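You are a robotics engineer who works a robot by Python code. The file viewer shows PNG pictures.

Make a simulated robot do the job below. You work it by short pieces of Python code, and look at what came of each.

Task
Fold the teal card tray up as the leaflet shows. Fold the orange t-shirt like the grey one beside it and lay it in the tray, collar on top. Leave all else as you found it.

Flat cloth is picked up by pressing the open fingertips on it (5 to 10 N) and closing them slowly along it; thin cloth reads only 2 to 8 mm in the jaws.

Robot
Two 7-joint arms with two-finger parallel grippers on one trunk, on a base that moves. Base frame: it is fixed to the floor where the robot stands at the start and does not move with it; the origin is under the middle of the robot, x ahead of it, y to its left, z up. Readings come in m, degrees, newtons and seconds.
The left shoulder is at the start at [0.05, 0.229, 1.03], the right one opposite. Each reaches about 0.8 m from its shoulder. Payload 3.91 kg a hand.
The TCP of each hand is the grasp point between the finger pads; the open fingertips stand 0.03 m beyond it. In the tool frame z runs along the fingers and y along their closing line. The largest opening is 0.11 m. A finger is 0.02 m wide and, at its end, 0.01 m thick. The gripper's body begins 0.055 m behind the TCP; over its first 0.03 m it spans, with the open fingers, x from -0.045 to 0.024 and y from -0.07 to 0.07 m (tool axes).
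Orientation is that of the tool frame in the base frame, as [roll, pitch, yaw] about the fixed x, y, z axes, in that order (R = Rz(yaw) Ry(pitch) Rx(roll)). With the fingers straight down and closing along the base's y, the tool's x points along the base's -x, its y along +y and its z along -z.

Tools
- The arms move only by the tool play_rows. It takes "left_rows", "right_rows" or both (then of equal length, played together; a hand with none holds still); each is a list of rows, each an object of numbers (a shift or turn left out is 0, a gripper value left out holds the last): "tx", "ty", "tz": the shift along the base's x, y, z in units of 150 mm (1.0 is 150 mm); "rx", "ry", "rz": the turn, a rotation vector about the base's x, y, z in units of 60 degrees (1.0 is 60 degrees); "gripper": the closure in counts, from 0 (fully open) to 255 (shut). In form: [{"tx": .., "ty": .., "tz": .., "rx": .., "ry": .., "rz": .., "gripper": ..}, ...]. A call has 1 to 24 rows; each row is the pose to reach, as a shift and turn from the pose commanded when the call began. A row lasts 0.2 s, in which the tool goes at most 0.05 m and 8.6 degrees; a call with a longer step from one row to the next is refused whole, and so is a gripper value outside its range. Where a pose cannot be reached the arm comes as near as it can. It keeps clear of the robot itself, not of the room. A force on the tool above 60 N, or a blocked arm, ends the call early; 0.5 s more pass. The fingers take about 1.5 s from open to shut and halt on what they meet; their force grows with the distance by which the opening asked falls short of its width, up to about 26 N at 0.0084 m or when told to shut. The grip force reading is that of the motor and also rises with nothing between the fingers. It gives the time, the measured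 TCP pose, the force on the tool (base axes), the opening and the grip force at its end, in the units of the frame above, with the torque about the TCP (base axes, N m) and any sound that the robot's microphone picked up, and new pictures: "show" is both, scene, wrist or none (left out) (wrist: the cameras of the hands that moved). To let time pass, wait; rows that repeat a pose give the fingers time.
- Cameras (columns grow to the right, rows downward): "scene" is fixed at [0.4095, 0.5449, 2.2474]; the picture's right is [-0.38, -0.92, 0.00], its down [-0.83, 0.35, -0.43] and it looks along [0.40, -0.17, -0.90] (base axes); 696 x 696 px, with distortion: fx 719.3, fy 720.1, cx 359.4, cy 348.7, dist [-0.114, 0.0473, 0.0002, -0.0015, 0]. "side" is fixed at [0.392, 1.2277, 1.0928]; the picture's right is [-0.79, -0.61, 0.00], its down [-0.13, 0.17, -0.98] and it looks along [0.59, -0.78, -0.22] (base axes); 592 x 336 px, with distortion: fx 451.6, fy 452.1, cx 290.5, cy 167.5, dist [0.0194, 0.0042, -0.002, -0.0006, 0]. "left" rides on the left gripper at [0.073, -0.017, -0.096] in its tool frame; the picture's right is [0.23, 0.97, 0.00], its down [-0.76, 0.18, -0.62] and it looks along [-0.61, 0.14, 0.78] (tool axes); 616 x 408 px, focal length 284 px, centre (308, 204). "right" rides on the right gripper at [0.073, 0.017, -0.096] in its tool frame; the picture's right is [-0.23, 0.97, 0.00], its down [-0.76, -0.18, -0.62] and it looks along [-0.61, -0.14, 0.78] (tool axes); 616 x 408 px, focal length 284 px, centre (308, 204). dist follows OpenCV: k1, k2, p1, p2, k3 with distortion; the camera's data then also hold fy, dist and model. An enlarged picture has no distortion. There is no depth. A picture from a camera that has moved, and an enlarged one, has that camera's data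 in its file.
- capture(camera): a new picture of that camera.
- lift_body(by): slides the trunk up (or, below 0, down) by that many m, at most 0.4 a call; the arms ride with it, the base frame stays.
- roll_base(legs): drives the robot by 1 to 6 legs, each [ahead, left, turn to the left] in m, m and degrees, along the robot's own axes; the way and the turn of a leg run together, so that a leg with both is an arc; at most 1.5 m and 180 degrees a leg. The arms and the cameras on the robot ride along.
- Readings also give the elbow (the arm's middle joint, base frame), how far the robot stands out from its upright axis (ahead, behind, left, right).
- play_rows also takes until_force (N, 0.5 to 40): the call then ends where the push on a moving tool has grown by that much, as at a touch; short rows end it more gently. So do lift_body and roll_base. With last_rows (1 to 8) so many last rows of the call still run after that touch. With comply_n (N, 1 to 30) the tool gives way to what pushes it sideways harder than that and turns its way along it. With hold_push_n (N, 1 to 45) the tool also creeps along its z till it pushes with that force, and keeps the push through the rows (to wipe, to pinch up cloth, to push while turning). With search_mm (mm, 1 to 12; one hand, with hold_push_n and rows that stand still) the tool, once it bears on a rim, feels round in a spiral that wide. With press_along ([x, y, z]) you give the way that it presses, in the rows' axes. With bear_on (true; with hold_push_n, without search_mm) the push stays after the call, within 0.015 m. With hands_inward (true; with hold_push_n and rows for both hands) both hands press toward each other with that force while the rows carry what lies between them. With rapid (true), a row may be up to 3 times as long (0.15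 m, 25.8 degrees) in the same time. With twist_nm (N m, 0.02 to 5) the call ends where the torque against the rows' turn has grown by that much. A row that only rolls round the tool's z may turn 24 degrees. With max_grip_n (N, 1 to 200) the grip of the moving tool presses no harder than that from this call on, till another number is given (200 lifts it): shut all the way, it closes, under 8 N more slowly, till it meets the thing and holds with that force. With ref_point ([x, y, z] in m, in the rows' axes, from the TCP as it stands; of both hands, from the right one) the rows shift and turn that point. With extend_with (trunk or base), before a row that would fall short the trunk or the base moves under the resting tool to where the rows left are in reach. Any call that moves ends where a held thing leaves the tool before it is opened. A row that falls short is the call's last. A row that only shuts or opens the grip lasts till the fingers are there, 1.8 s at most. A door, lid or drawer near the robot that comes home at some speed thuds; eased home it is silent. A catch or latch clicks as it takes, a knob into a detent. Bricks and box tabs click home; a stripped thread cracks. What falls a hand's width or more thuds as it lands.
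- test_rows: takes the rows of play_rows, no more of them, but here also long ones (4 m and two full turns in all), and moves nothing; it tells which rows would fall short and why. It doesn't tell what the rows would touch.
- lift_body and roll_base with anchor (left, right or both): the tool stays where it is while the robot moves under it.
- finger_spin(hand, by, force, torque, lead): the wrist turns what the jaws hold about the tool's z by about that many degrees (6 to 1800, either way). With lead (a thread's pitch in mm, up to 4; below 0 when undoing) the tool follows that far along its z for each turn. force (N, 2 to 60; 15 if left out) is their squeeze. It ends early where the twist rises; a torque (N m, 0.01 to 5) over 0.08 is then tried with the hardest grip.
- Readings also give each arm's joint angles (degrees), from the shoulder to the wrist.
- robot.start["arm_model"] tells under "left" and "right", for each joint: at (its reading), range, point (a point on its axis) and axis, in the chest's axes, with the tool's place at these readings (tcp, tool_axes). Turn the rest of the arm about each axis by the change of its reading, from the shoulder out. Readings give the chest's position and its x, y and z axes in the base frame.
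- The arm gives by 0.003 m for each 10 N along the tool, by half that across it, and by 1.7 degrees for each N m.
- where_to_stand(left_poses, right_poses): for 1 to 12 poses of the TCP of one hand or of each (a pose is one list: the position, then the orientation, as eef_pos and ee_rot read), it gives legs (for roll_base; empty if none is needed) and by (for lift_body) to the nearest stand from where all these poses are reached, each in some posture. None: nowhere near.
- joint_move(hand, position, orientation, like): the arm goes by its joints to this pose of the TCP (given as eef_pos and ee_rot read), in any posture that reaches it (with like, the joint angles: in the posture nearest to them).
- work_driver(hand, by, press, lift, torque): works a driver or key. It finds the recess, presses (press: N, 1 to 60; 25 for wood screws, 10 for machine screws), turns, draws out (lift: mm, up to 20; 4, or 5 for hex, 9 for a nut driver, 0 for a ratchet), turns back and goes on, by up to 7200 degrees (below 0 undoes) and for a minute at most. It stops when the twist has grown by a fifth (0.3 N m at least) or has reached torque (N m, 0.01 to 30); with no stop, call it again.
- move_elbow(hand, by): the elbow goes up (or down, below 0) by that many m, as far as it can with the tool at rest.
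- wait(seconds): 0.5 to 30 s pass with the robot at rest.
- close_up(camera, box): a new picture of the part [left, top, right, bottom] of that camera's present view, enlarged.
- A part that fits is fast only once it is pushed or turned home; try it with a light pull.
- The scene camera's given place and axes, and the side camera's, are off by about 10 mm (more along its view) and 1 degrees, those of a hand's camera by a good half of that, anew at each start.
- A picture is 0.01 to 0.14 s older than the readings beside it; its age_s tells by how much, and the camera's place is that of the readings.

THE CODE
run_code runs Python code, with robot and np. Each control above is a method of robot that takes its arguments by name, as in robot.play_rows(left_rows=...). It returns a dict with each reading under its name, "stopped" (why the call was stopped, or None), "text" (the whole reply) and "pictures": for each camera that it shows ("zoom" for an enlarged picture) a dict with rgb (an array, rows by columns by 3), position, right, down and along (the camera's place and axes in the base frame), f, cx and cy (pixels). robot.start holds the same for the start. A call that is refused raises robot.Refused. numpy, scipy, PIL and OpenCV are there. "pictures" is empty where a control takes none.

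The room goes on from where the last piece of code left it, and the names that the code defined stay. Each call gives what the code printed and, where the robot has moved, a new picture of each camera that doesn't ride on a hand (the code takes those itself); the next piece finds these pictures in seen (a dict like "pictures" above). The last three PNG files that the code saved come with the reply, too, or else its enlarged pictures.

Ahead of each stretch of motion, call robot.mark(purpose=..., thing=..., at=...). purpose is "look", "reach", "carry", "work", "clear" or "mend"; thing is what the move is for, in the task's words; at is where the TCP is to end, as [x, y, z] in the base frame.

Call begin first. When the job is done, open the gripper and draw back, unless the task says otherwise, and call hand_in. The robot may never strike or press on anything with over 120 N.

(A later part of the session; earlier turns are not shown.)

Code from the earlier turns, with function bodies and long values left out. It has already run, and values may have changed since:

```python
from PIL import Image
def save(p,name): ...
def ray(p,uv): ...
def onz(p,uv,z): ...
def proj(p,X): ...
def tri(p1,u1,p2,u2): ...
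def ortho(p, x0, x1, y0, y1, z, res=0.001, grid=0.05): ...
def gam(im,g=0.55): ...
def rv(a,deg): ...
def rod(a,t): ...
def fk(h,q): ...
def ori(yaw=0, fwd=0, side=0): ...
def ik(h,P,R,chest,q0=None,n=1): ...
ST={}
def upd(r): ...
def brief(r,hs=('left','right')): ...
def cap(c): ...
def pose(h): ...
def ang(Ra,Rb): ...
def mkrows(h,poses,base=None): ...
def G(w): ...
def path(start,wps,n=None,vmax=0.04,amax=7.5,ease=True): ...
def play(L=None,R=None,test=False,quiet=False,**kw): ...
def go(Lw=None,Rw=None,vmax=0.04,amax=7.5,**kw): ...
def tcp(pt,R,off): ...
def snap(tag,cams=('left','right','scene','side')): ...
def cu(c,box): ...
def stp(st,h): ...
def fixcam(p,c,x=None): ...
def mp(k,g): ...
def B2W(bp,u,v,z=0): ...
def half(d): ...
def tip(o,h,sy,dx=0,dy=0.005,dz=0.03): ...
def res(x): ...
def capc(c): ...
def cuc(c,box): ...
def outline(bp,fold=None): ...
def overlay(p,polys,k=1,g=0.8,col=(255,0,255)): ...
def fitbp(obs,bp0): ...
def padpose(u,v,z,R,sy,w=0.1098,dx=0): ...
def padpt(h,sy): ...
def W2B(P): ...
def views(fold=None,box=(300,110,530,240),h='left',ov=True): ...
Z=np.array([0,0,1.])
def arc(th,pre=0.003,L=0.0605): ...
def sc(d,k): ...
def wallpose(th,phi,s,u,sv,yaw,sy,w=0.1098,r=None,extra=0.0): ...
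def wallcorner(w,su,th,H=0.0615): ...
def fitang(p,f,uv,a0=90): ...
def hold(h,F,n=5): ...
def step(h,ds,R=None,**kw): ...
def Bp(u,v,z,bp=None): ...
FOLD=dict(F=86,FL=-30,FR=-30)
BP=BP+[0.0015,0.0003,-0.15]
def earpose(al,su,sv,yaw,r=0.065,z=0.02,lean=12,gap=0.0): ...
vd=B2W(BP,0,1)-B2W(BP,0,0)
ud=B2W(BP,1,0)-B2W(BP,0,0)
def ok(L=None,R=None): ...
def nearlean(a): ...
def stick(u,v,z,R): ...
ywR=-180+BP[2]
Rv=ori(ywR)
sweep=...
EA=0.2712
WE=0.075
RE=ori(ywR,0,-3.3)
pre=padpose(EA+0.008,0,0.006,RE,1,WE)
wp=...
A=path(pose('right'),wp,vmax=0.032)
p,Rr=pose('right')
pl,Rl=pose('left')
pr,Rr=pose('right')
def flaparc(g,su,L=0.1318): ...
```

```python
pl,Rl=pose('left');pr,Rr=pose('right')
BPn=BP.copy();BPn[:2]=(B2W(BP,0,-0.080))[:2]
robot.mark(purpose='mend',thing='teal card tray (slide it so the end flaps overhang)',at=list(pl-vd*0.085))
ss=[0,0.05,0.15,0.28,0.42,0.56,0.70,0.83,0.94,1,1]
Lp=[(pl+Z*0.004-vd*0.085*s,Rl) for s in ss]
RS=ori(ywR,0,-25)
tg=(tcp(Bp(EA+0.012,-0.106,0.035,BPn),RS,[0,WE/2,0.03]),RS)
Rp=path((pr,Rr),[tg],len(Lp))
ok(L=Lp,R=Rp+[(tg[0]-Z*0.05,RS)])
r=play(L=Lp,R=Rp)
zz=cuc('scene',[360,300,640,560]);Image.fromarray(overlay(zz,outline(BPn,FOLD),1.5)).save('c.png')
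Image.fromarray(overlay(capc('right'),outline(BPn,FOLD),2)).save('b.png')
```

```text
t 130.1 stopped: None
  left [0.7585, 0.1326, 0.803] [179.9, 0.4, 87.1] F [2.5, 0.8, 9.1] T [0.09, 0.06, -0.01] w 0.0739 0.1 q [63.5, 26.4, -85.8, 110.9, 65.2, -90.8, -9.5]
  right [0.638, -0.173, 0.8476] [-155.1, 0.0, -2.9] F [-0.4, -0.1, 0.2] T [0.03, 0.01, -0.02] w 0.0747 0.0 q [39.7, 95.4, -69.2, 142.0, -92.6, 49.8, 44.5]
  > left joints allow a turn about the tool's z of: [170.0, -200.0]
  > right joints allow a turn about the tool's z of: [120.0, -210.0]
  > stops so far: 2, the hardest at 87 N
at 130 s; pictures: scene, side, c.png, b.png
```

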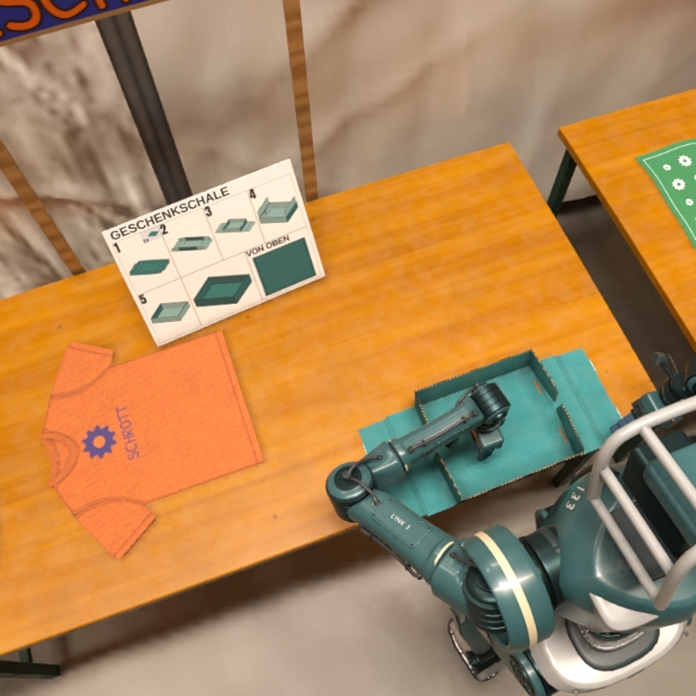

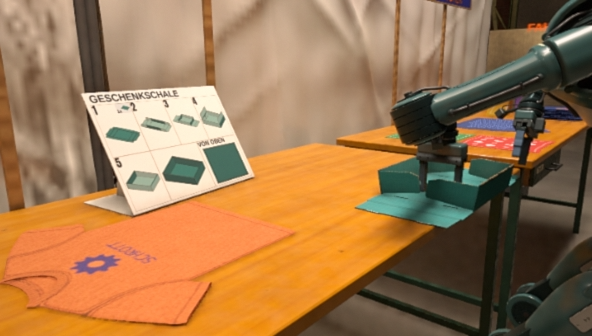

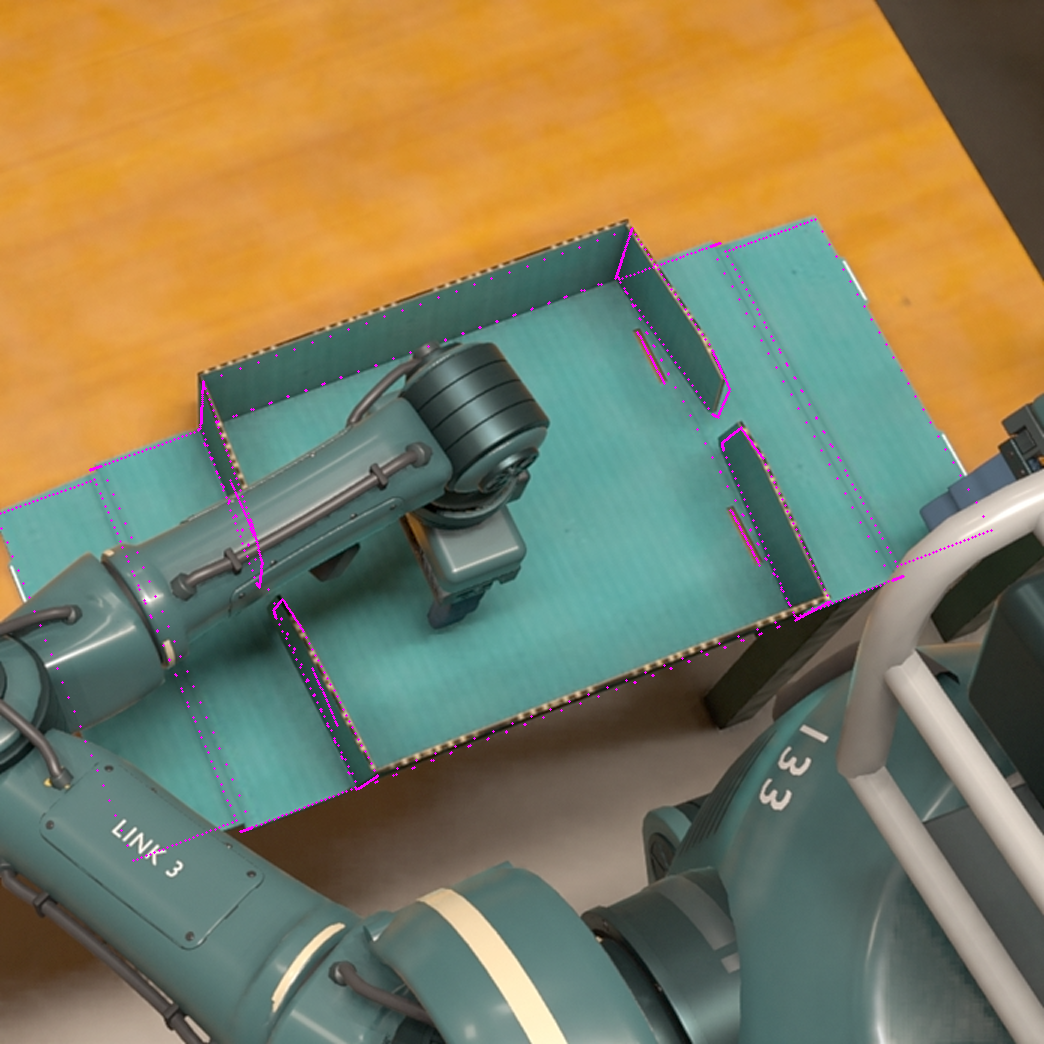

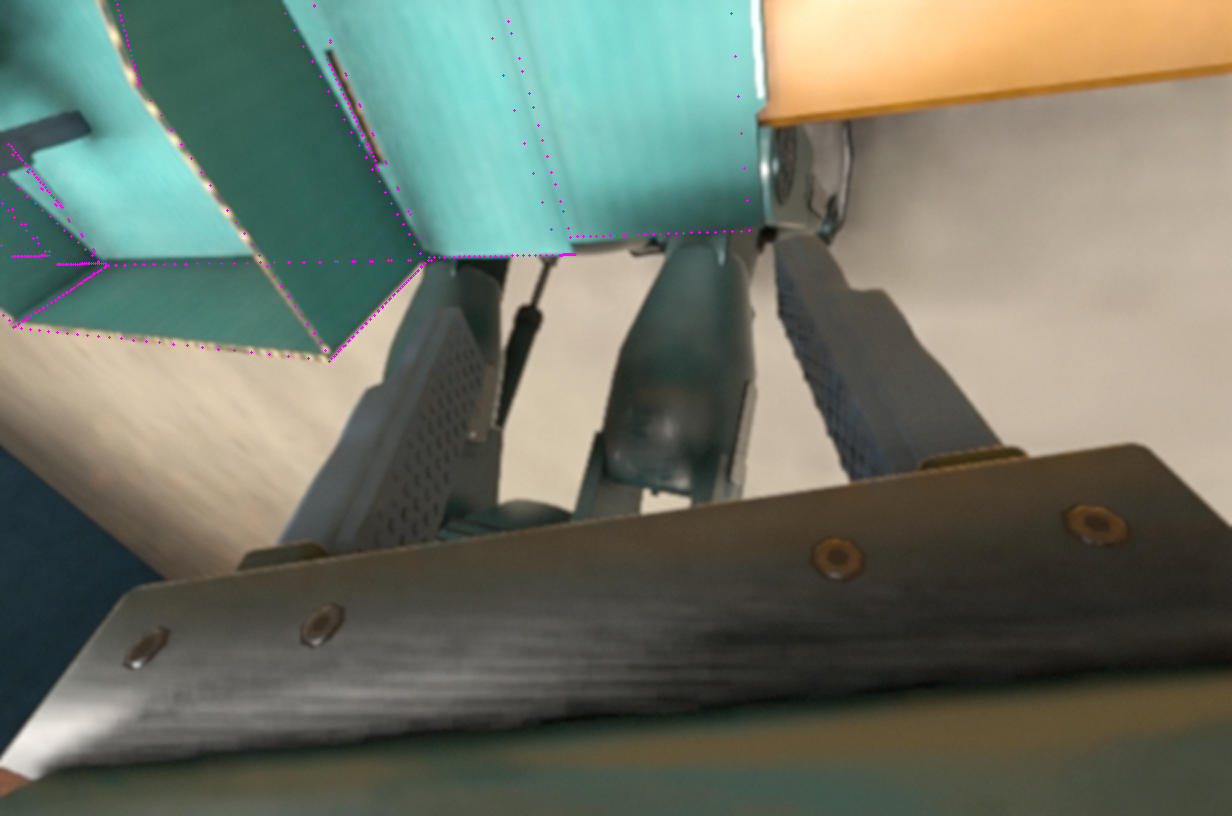

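```python
BP=fitbp([(zz,sc(dict(s5=(637,330),s6=(665,383),s7=(731,508),s8=(761,563),e3=(816,217),b2=(616,279)),1.5))],BPn)
BP=0.5*(BP+BPn);vd=B2W(BP,0,1)-B2W(BP,0,0);ud=B2W(BP,1,0)-B2W(BP,0,0);print(BP)
EU=0.140;LO=0.0625;LR=0.007;LI=0.063
def endR(su,phi): return ori(BP[2]+(-180 if su>0 else 0),0,-phi)
def endpose(su,v,o,z,phi,W,off):
    """tool point off=(y,z) put at (o,z) outward of the end crease"""
    R=endR(su,phi);return (tcp(Bp(su*(EU+o),v,z),R,[0,off[0],off[1]]),R,G(W))
def scoop(su,v,g,phi,W,s=0.014,e=0.004):
    t=np.radians(g);L=LO+LR+LI
    return endpose(su,v,L*np.cos(t)+0.002*np.sin(t)-e,0.002+L*np.sin(t)-0.002*np.cos(t),phi,W,(-W/2-0.010,0.03-s))
def chain(be,r1,r2,r):
    d=lambda a:np.array([np.cos(np.radians(a)),np.sin(np.radians(a))]);a=be+r1+r2
    n=np.array([np.sin(np.radians(a)),-np.cos(np.radians(a))])
    return np.array([0,0.002])+LO*d(be)+LR*d(be+r1)+r*d(a)+0.002*n,n
def roll(su,v,be,rho,r,phi,W):
    c,n=chain(be,rho/2,rho/2,r);f=np.radians(phi);ty=np.array([np.cos(f),-np.sin(f)]);tz=np.array([-np.sin(f),-np.cos(f)])
    m=np.array([-n@ty,-n@tz]);a=np.array([-W/2,0.03]);b=np.array([-W/2-0.007,0.027])+0.003*m
    off=a if a@m>b@m else b
    return endpose(su,v,c[0],c[1],phi,W,off)
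WR=0.055
def scoop_rows(su):
    return [scoop(su,v,g,ph,WR,s,e) for v,g,ph,s,e in((-.104,0,25,.014,-.002),(-.104,1,25,.014,.002),(-.104,4,25,.014,.003),(-.103,9,25,.014,.004),(-.101,16,25,.014,.004),(-.099,24,25,.014,.004),(-.097,33,25,.014,.004),(-.096,43,25,.014,.005),(-.096,53,25,.015,.005))]+[roll(su,v,be,rho,r,ph,WR) for v,be,rho,r,ph in((-.095,55,15,.046,25),(-.08,64,15,.044,24),(-.055,73,15,.043,23),(-.028,81,15,.042,22),(-.008,87,15,.041,21),(0,90,18,.041,20))]
s0=scoop(1,-0.104,0,25,WR,e=-0.008)
A=path(pose('right'),[(s0[0]+ud*0.004+Z*0.04,s0[1],G(WR)),s0],6)
S1=scoop_rows(1)
ok(R=A+S1)
print([np.round(np.linalg.norm(a[0]-b[0]),3) for a,b in zip([s0]+S1,S1)])
robot.mark(purpose='reach',thing='teal card tray (right end flap)',at=list(s0[0]))
pl,Rl=pose('left')
r=play(L=[(pl-Z*x,Rl) for x in(0.001,0.002,0.003,0.004)],R=A)
Image.fromarray(overlay(capc('right'),outline(BP,FOLD),2)).save('b.png')
Image.fromarray(overlay(cuc('side',(440,130,592,216)),outline(BP,FOLD),2)).save('a.png')
```

```text
bp [ 0.7565  0.0834 -2.5314] rms 0.7434312873048878
[ 0.7566  0.0838 -2.679 ]
[np.float64(0.006), np.float64(0.005), np.float64(0.007), np.float64(0.012), np.float64(0.016), np.float64(0.019), np.float64(0.021), np.float64(0.024), np.float64(0.023), np.float64(0.016), np.float64(0.024), np.float64(0.031), np.float64(0.031), np.float64(0.023), np.float64(0.012)]
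t 132.3 stopped: None
  left [0.7585, 0.1326, 0.803] [179.9, 0.4, 87.1] F [3.4, 1.4, 17.1] T [0.12, 0.19, -0.02] w 0.0739 0.1 q [63.5, 26.4, -85.7, 110.8, 65.2, -90.7, -9.6]
  right [0.6362, -0.2335, 0.7689] [-155.2, 0.0, -2.7] F [0.4, 0.6, 0.5] T [-0.01, 0.04, -0.01] w 0.055 0.0 q [32.3, 94.6, -77.1, 127.5, -89.6, 38.6, 25.7]
  > left joints allow a turn about the tool's z of: [170.0, -200.0]
  > right joints allow a turn about the tool's z of: [140.0, -190.0]
  > stops so far: 2, the hardest at 87 N
at 132 s; pictures: scene, side, b.png, a.png
```

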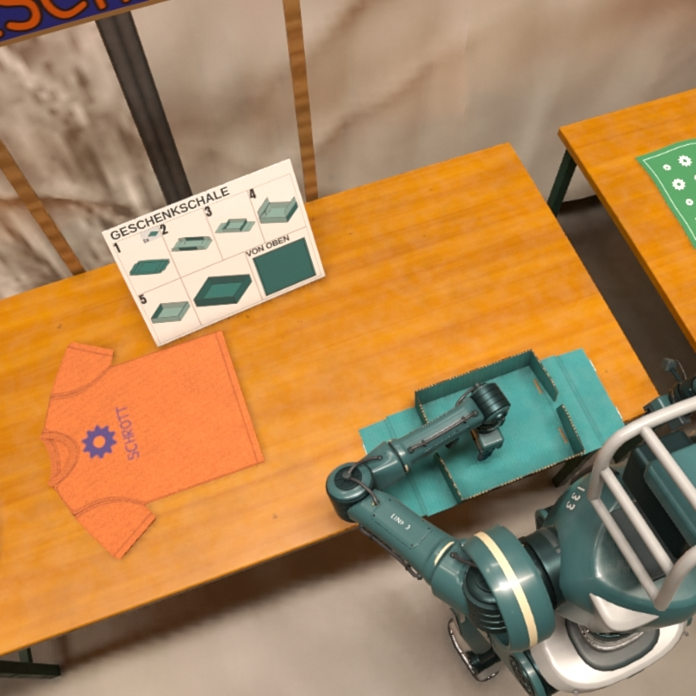

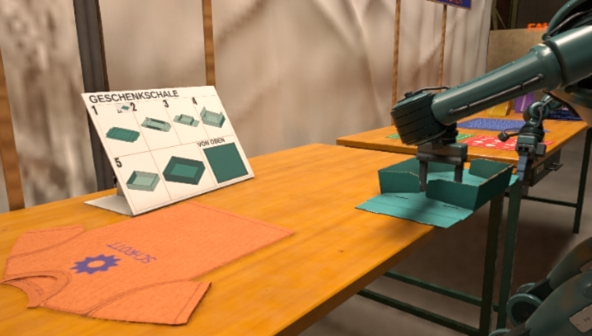

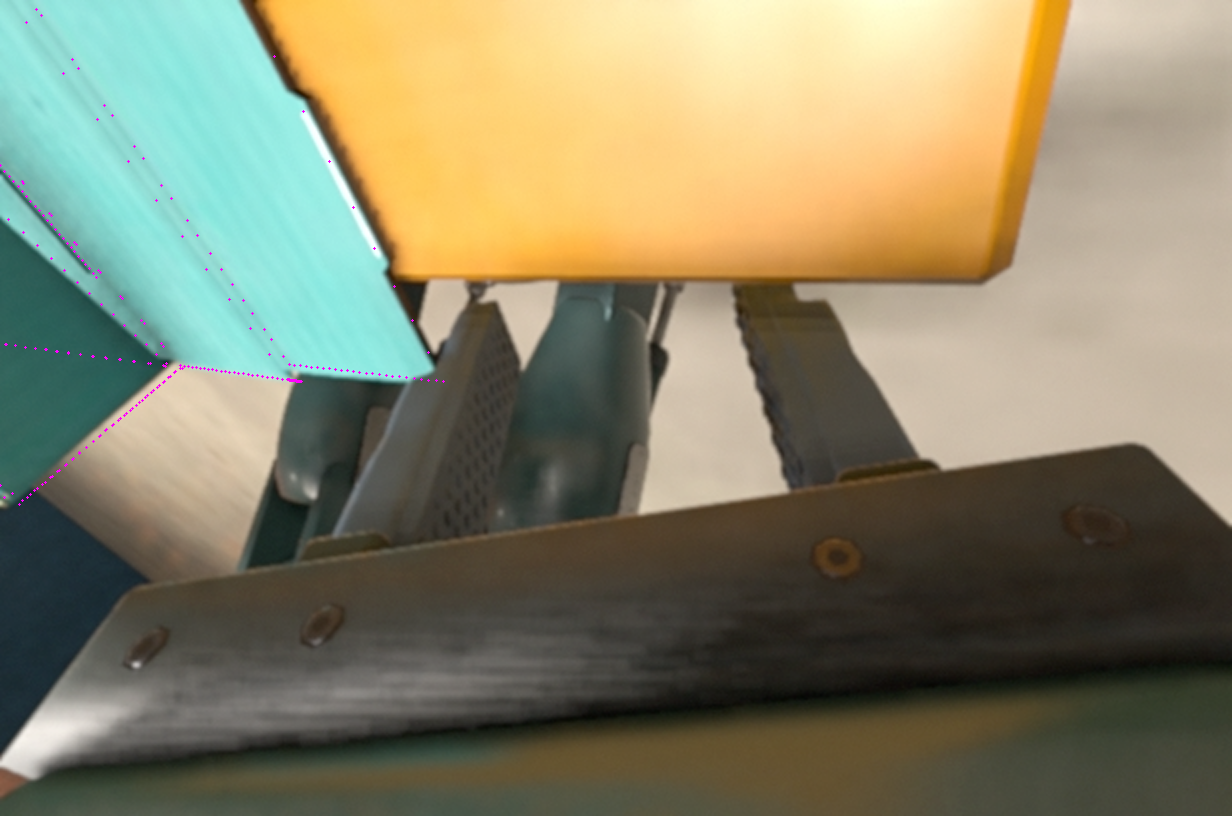

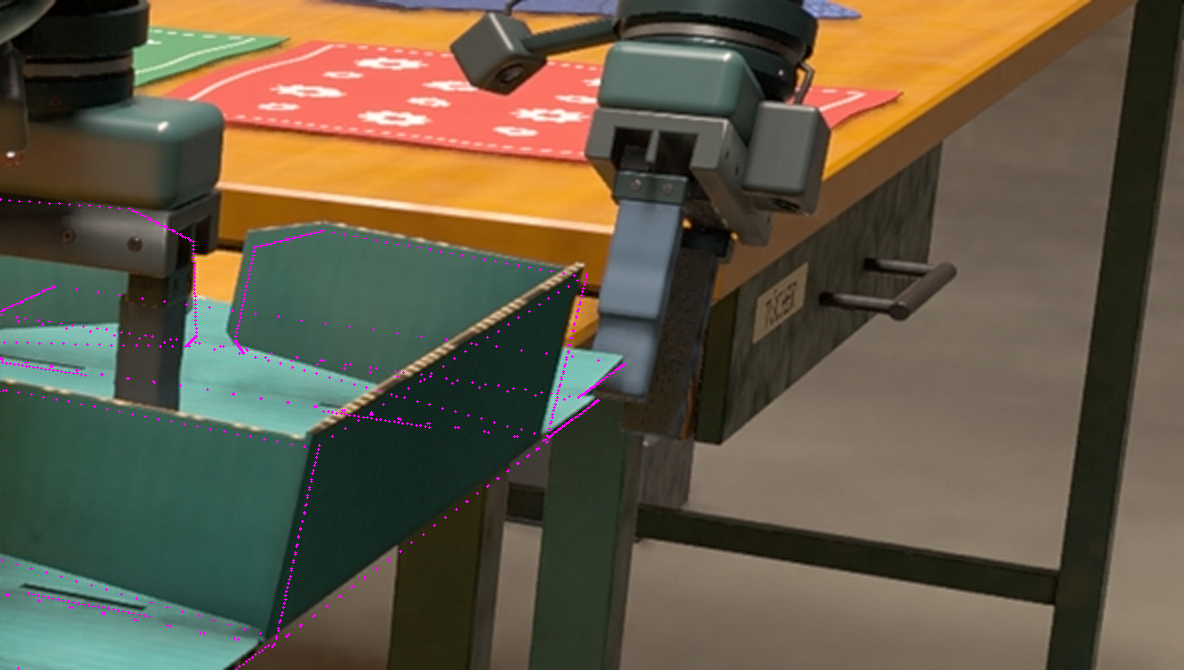

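```python
def scoop_rows(su,v0=-.100):
    return [scoop(su,v,g,ph,WR,s,e) for v,g,ph,s,e in((v0,0,25,.014,-.002),(v0,1,25,.014,.002),(v0,4,25,.014,.003),(v0,9,25,.014,.004),(v0,16,25,.014,.004),(-.098,24,25,.014,.004),(-.096,33,25,.014,.004),(-.095,43,25,.014,.005),(-.095,53,25,.015,.005))]+[roll(su,v,be,rho,r,ph,WR) for v,be,rho,r,ph in((-.094,55,15,.046,25),(-.08,64,15,.044,24),(-.055,73,15,.043,23),(-.028,81,15,.042,22),(-.008,87,15,.041,21),(0,90,18,.041,20))]
S1=scoop_rows(1);ok(R=S1)
robot.mark(purpose='work',thing='teal card tray (raise right end wall)',at=list(S1[-1][0]))
r=play(R=S1+[S1[-1]])
print(ST['left_force'])
def endview(h,fold,box):
    Image.fromarray(overlay(capc(h),outline(BP,fold),2)).save('b.png')
    Image.fromarray(overlay(cuc('side',box),outline(BP,fold),2)).save('a.png')
endview('right',dict(FOLD,R=90,R1=9,R2=9),(410,110,570,200))
```

```text
t 135.8 stopped: None
  right [0.7483, -0.0875, 0.8962] [-160.0, 0.1, -2.4] F [-3.0, -2.8, 1.4] T [0.02, 0.02, 0.15] w 0.0545 0.0 q [57.3, 60.3, -63.1, 128.1, -95.1, 79.6, 65.2]
  > right joints allow a turn about the tool's z of: [100.0, -230.0]
  > stops so far: 2, the hardest at 87 N
[3.0, 2.6, 16.7]
at 136 s; pictures: scene, side, b.png, a.png
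```

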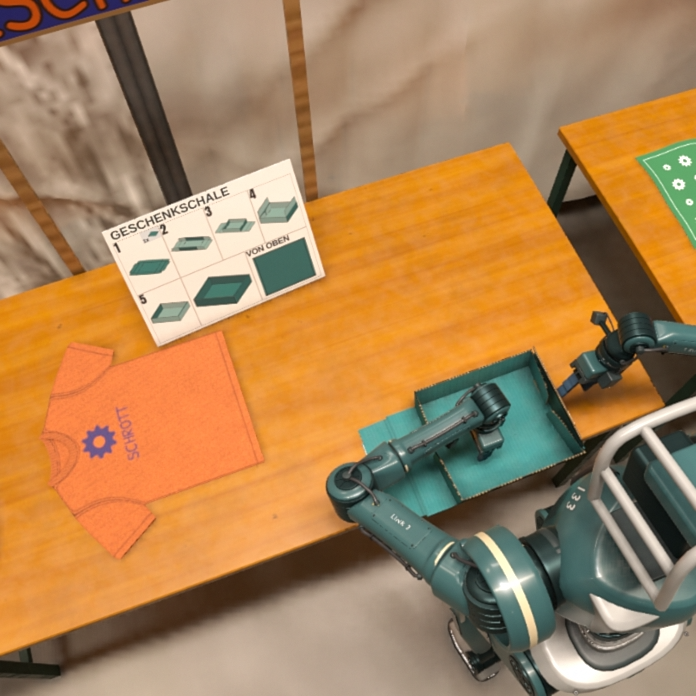

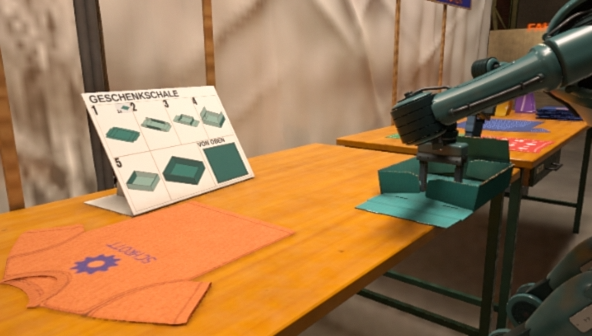

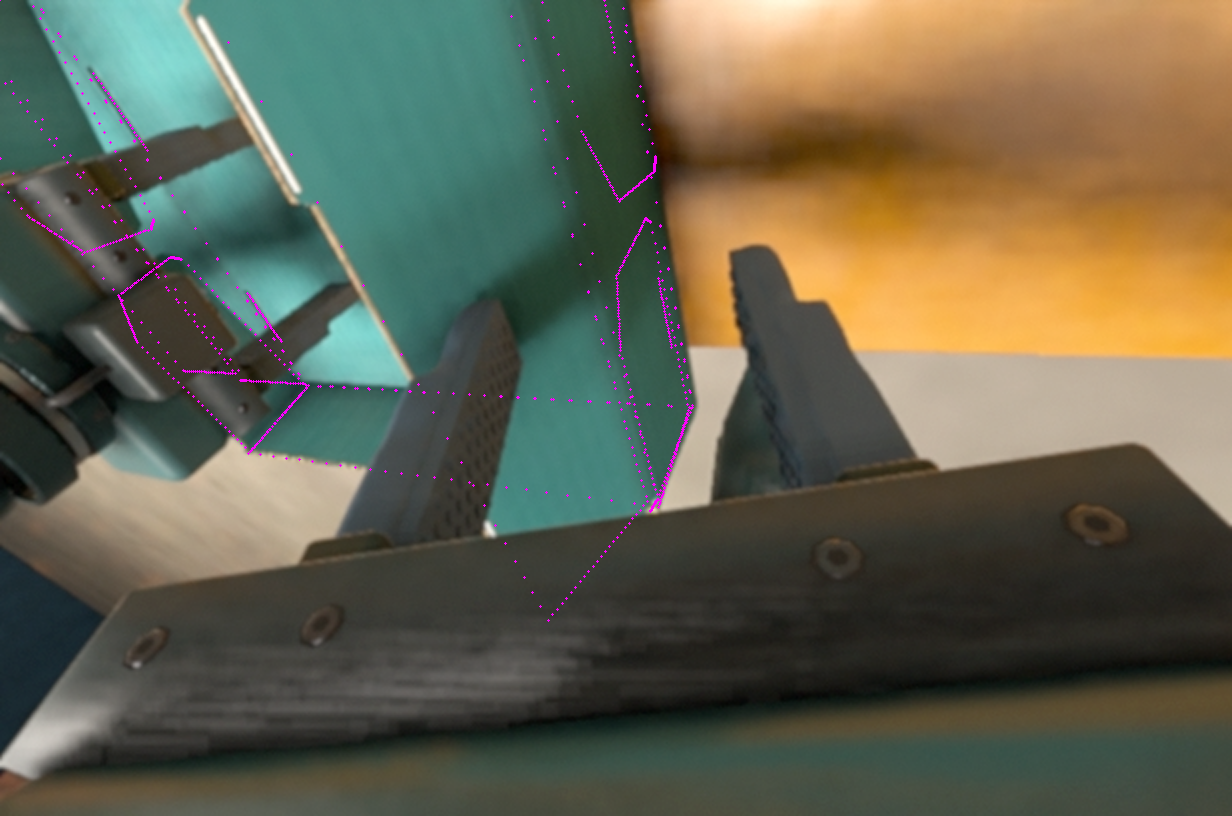

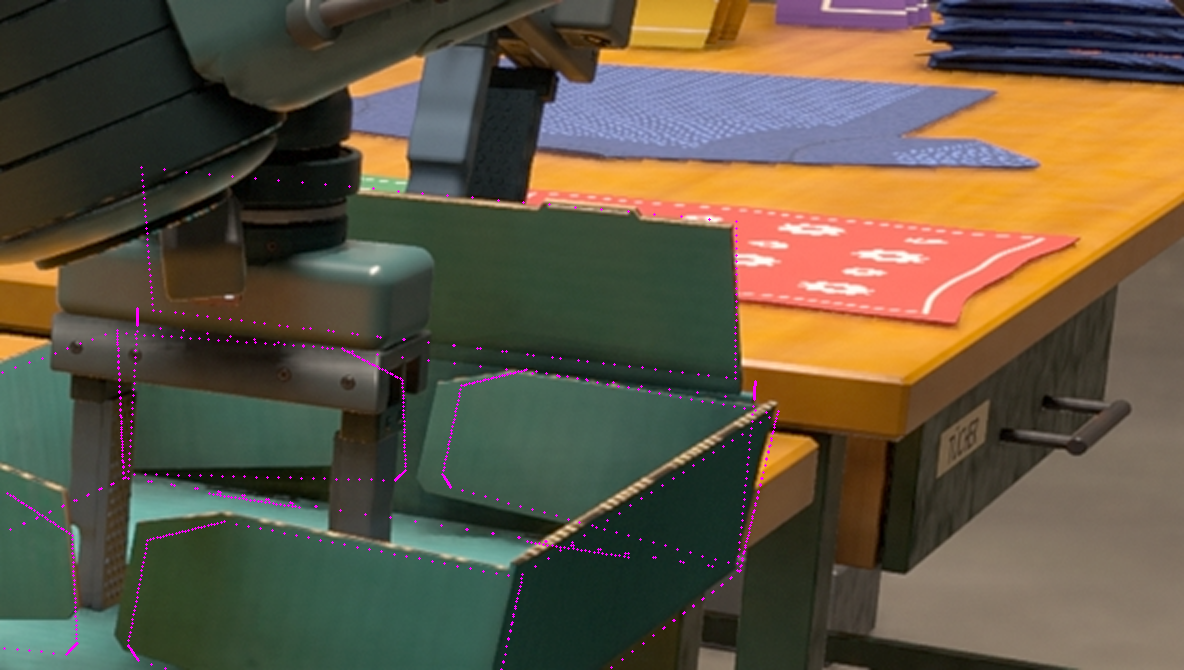

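```python
def over_rows(su):
    return [roll(su,0,90,rho,r,ph,WR) for rho,r,ph in((27,.041,19),(38,.0415,17),(50,.042,15),(62,.0425,13),(74,.043,11),(85,.0435,9),(95,.043,8),(104,.043,7))]
S2=over_rows(1);ok(R=S2)
for P,R,_ in S2: print(np.round(W2B(P+R@np.array([0,WR/2,0.03]))-[EU,0,0],4),np.round(W2B(P+R@np.array([0,-WR/2,0.03]))-[EU,0,0],4))
robot.mark(purpose='work',thing='teal card tray (roll right inner wall over)',at=list(S2[-1][0]))
def playc(h,rows,base,**kw):
    r=upd(robot.play_rows(**{h+'_rows':mkrows(h,rows,base[:2])},**kw));brief(r,[h]);return r
r=playc('right',S2+[S2[-1]],S1[-1])
print(ST['left_force'])
endview('right',dict(FOLD,R=90,R1=52,R2=52),(410,120,570,210))
Image.fromarray(overlay(cuc('scene',[480,320,640,480]),[],1.5)).save('c.png')
```

```text
[0.0419 0.     0.0871] [-0.0102  0.      0.105 ]
[0.0345 0.     0.0859] [-0.0181  0.      0.102 ]
[ 0.0272 -0.      0.0827] [-0.0259 -0.      0.097 ]
[0.021 0.    0.078] [-0.0326 -0.      0.0904]
[ 0.0161 -0.      0.072 ] [-0.0379  0.      0.0825]
[ 0.0064 -0.      0.0668] [-0.0479 -0.      0.0754]
[ 0.0063 -0.      0.0598] [-0.0482  0.      0.0675]
[ 0.0069 -0.      0.0536] [-0.0477 -0.      0.0603]
t 138.0 stopped: None
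  right [0.7528, -0.0385, 0.8616] [-172.8, -0.4, -2.7] F [-2.5, -7.2, 11.3] T [0.21, 0.1, 0.1] w 0.0537 0.1 q [60.8, 43.1, -72.3, 123.6, -108.0, 91.6, 78.4]
  > right joints allow a turn about the tool's z of: [100.0, -250.0]
  > stops so far: 2, the hardest at 87 N
[2.4, 2.5, 17.3]
at 138 s; pictures: scene, side, b.png, a.png, c.png
```

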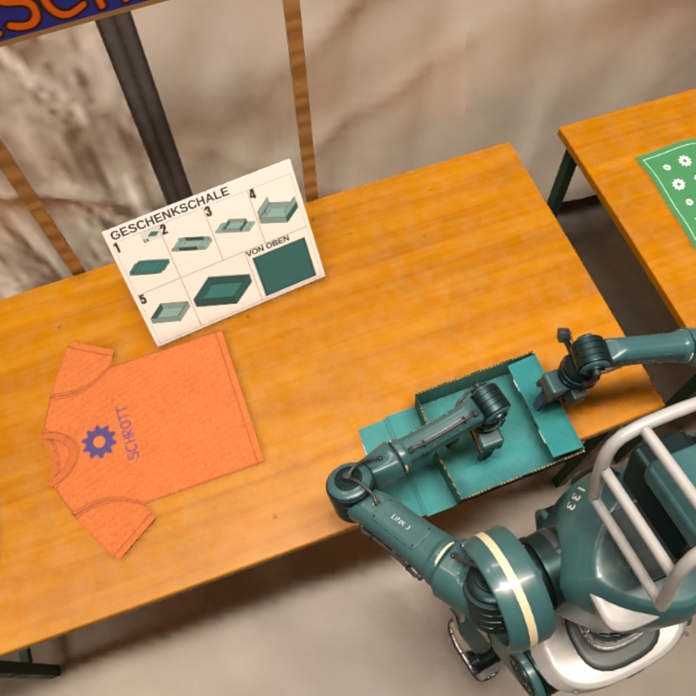

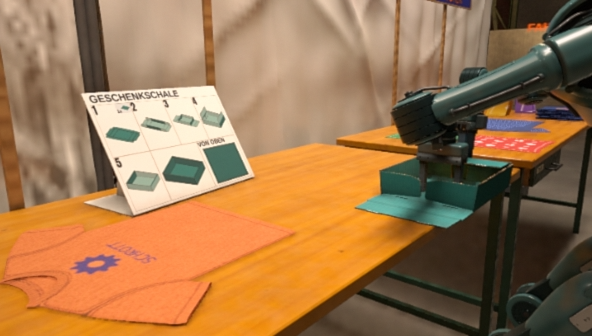

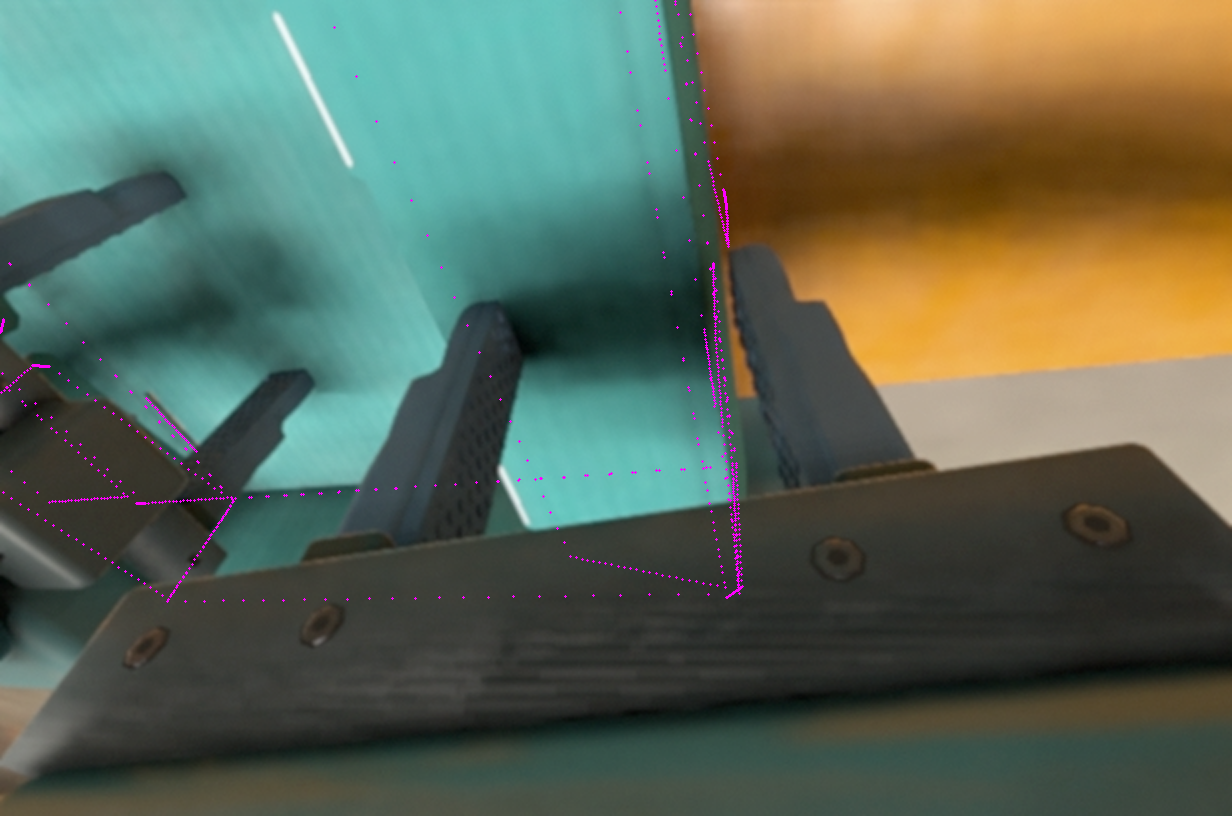

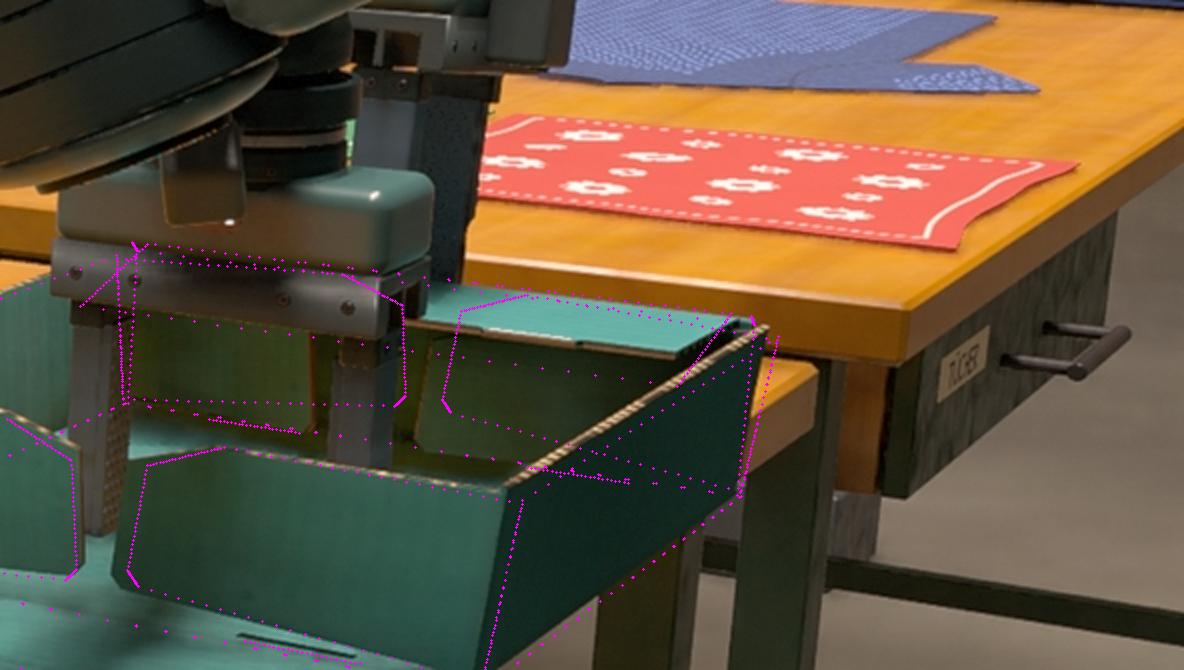

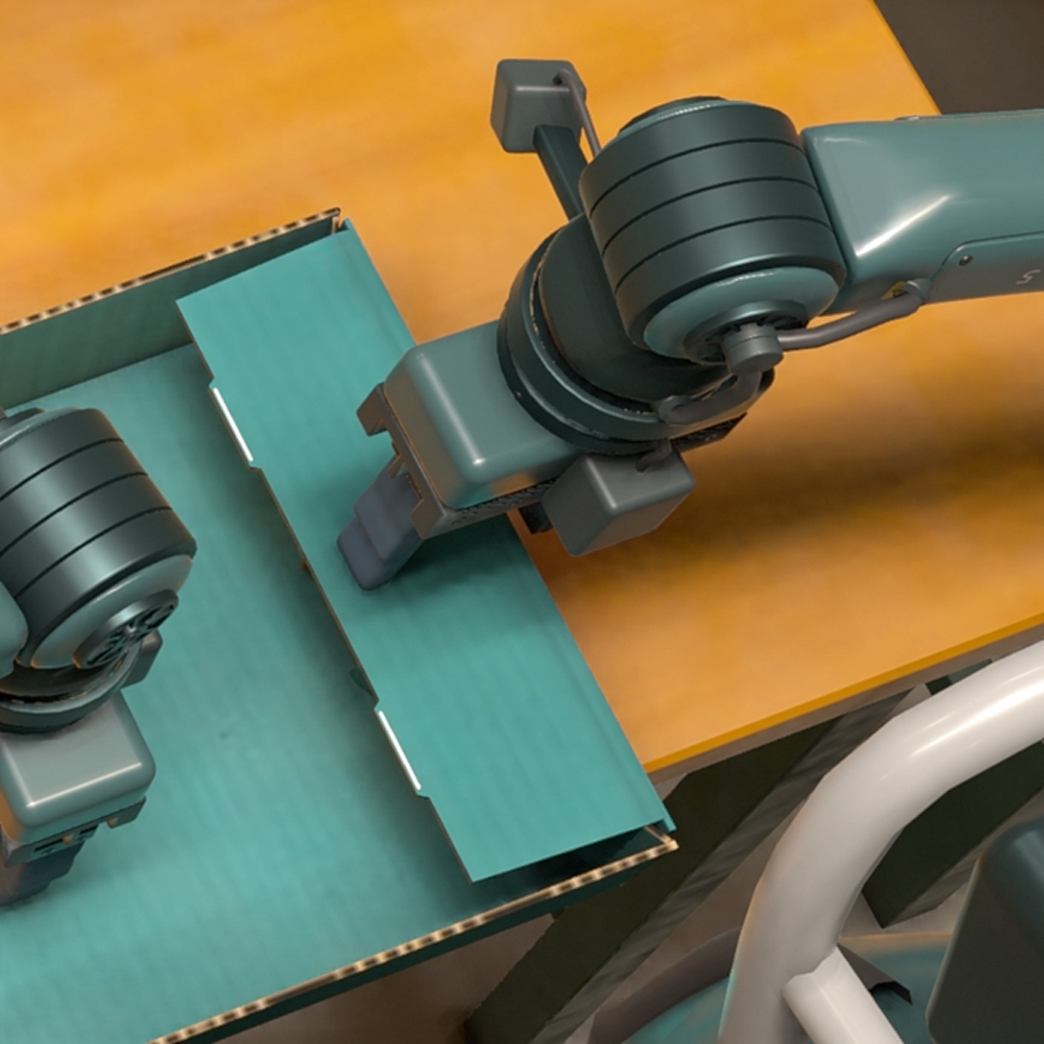

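```python
zd=cuc('side',(440,150,520,195));Image.fromarray(overlay(zd,outline(BP,dict(FOLD,N=89,F=89,NR=115,FR=115,R=90,R1=47,R2=47)),2,g=0.5)).save('a.png')
zs_=cuc('scene',[500,345,600,465]);Image.fromarray(overlay(zs_,outline(BP,dict(FOLD,N=89,F=89,NR=115,FR=115,R=90,R1=47,R2=47)),1.5,g=0.7)).save('c.png')
Image.fromarray(overlay(capc('left'),[],2,g=0.55)).save('b.png')
```

```text
at 138 s; pictures: a.png, c.png, b.png
```

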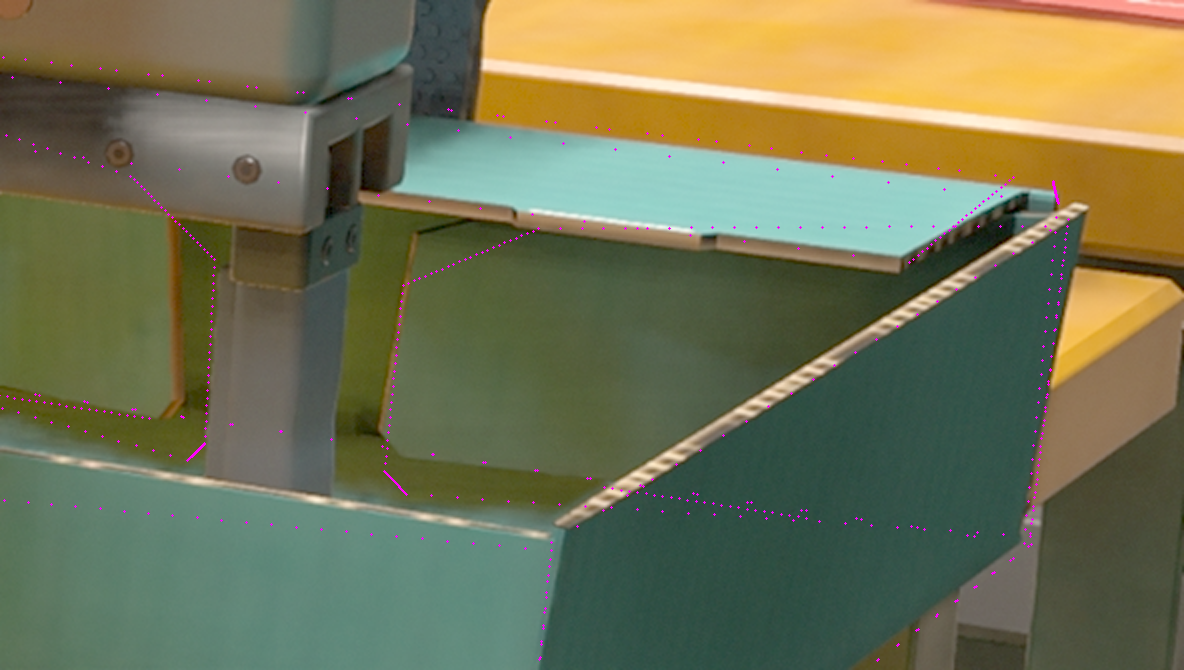

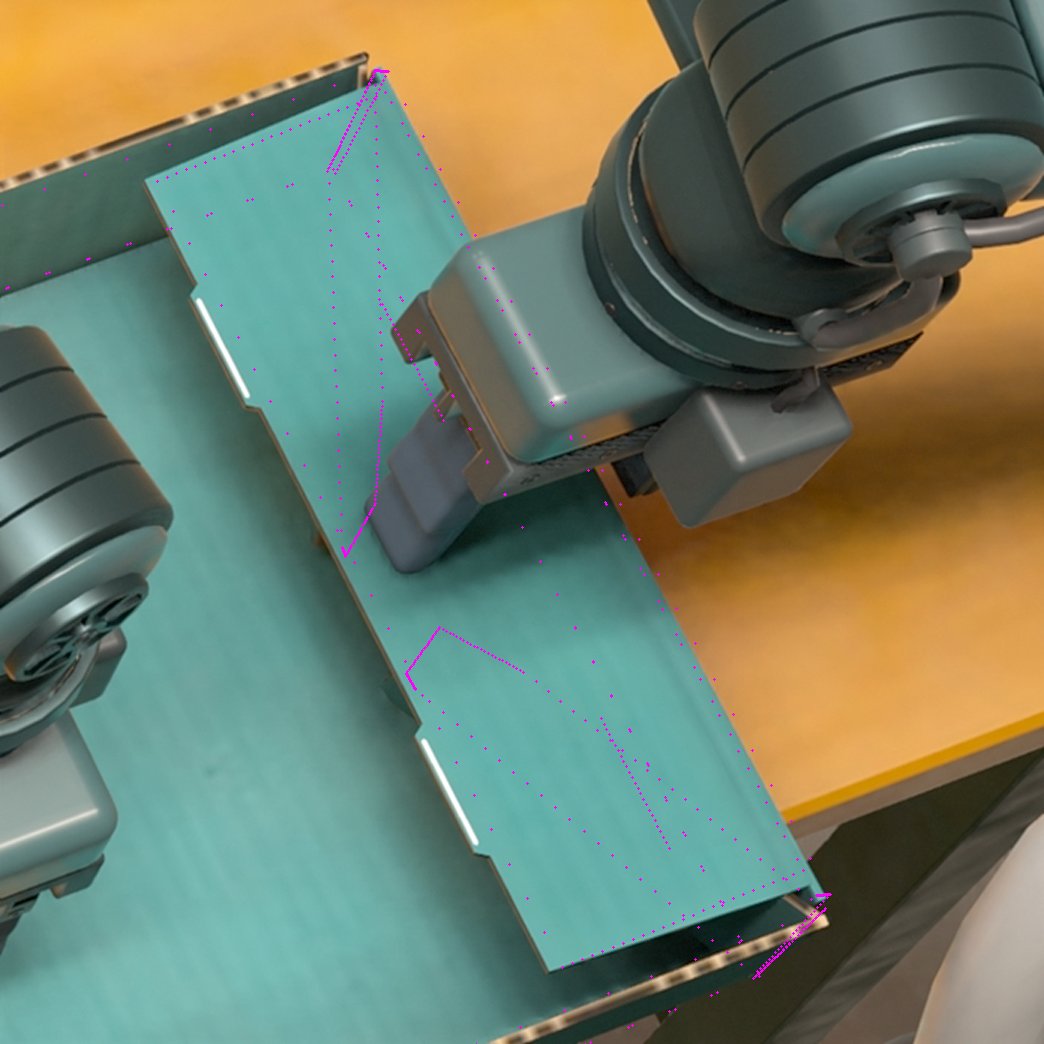

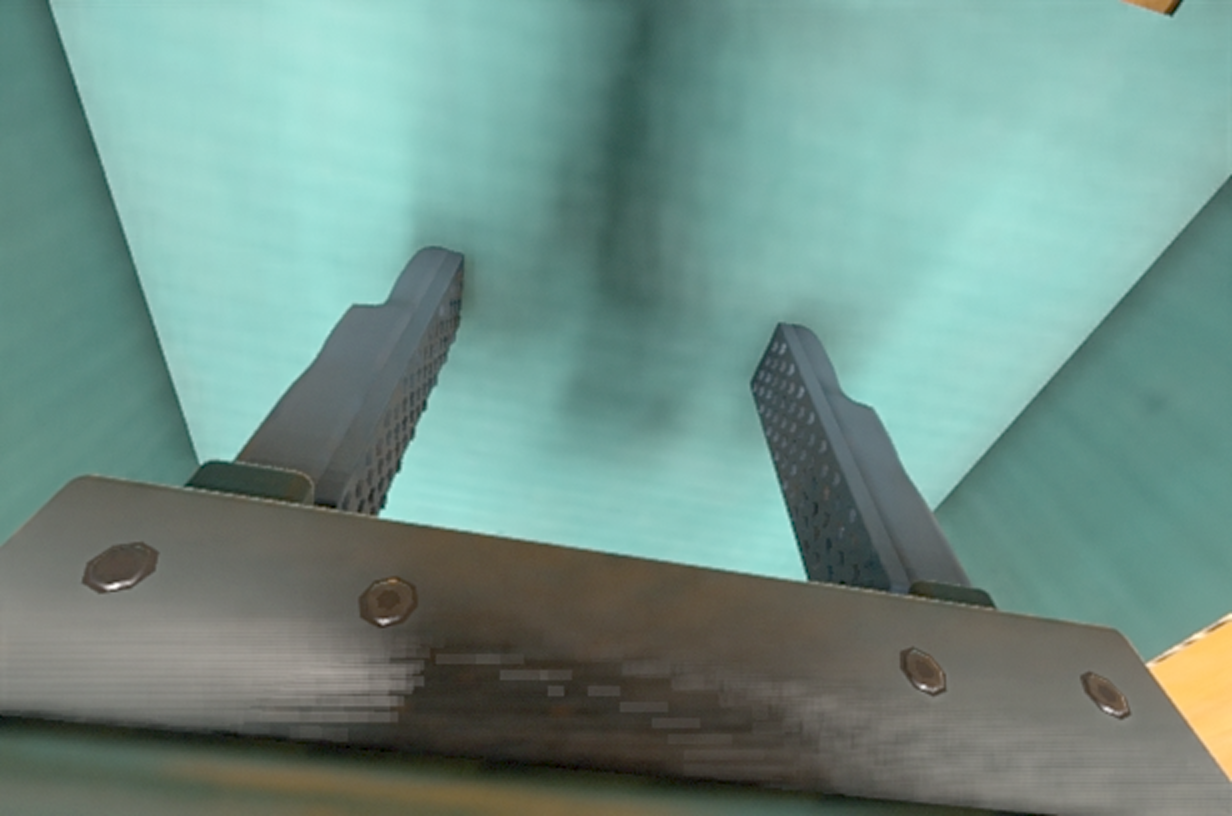

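```python
robot.mark(purpose='mend',thing='teal card tray (let right ears swing back)',at=list(S2[-1][0]+ud*0.009+Z*0.005))
b=S2[-1]
M1=[(b[0]+ud*o+Z*z,b[1]) for o,z in((0.003,0.002),(0.006,0.004),(0.009,0.005),(0.009,0.005),(0.009,0.005))]
r=playc('right',M1,b);CR=M1[-1]
def earview(f):
    Image.fromarray(overlay(cuc('side',(440,150,520,195)),outline(BP,f),2,g=0.5)).save('a.png')
    Image.fromarray(overlay(capc('right'),outline(BP,f),2,g=0.7)).save('b.png')
earview(dict(FOLD,N=86,F=86,NR=95,FR=95,R=88,R1=70,R2=24))
```

```text
t 139.2 stopped: None
  right [0.7519, -0.0451, 0.8628] [-172.7, -0.2, -2.7] F [0.4, -0.5, 3.7] T [0.12, -0.02, 0.0] w 0.0551 0.8 q [60.7, 44.6, -71.9, 124.3, -107.3, 91.5, 77.8]
  > right joints allow a turn about the tool's z of: [100.0, -250.0]
  > stops so far: 2, the hardest at 87 N
at 139 s; pictures: scene, side, a.png, b.png
```

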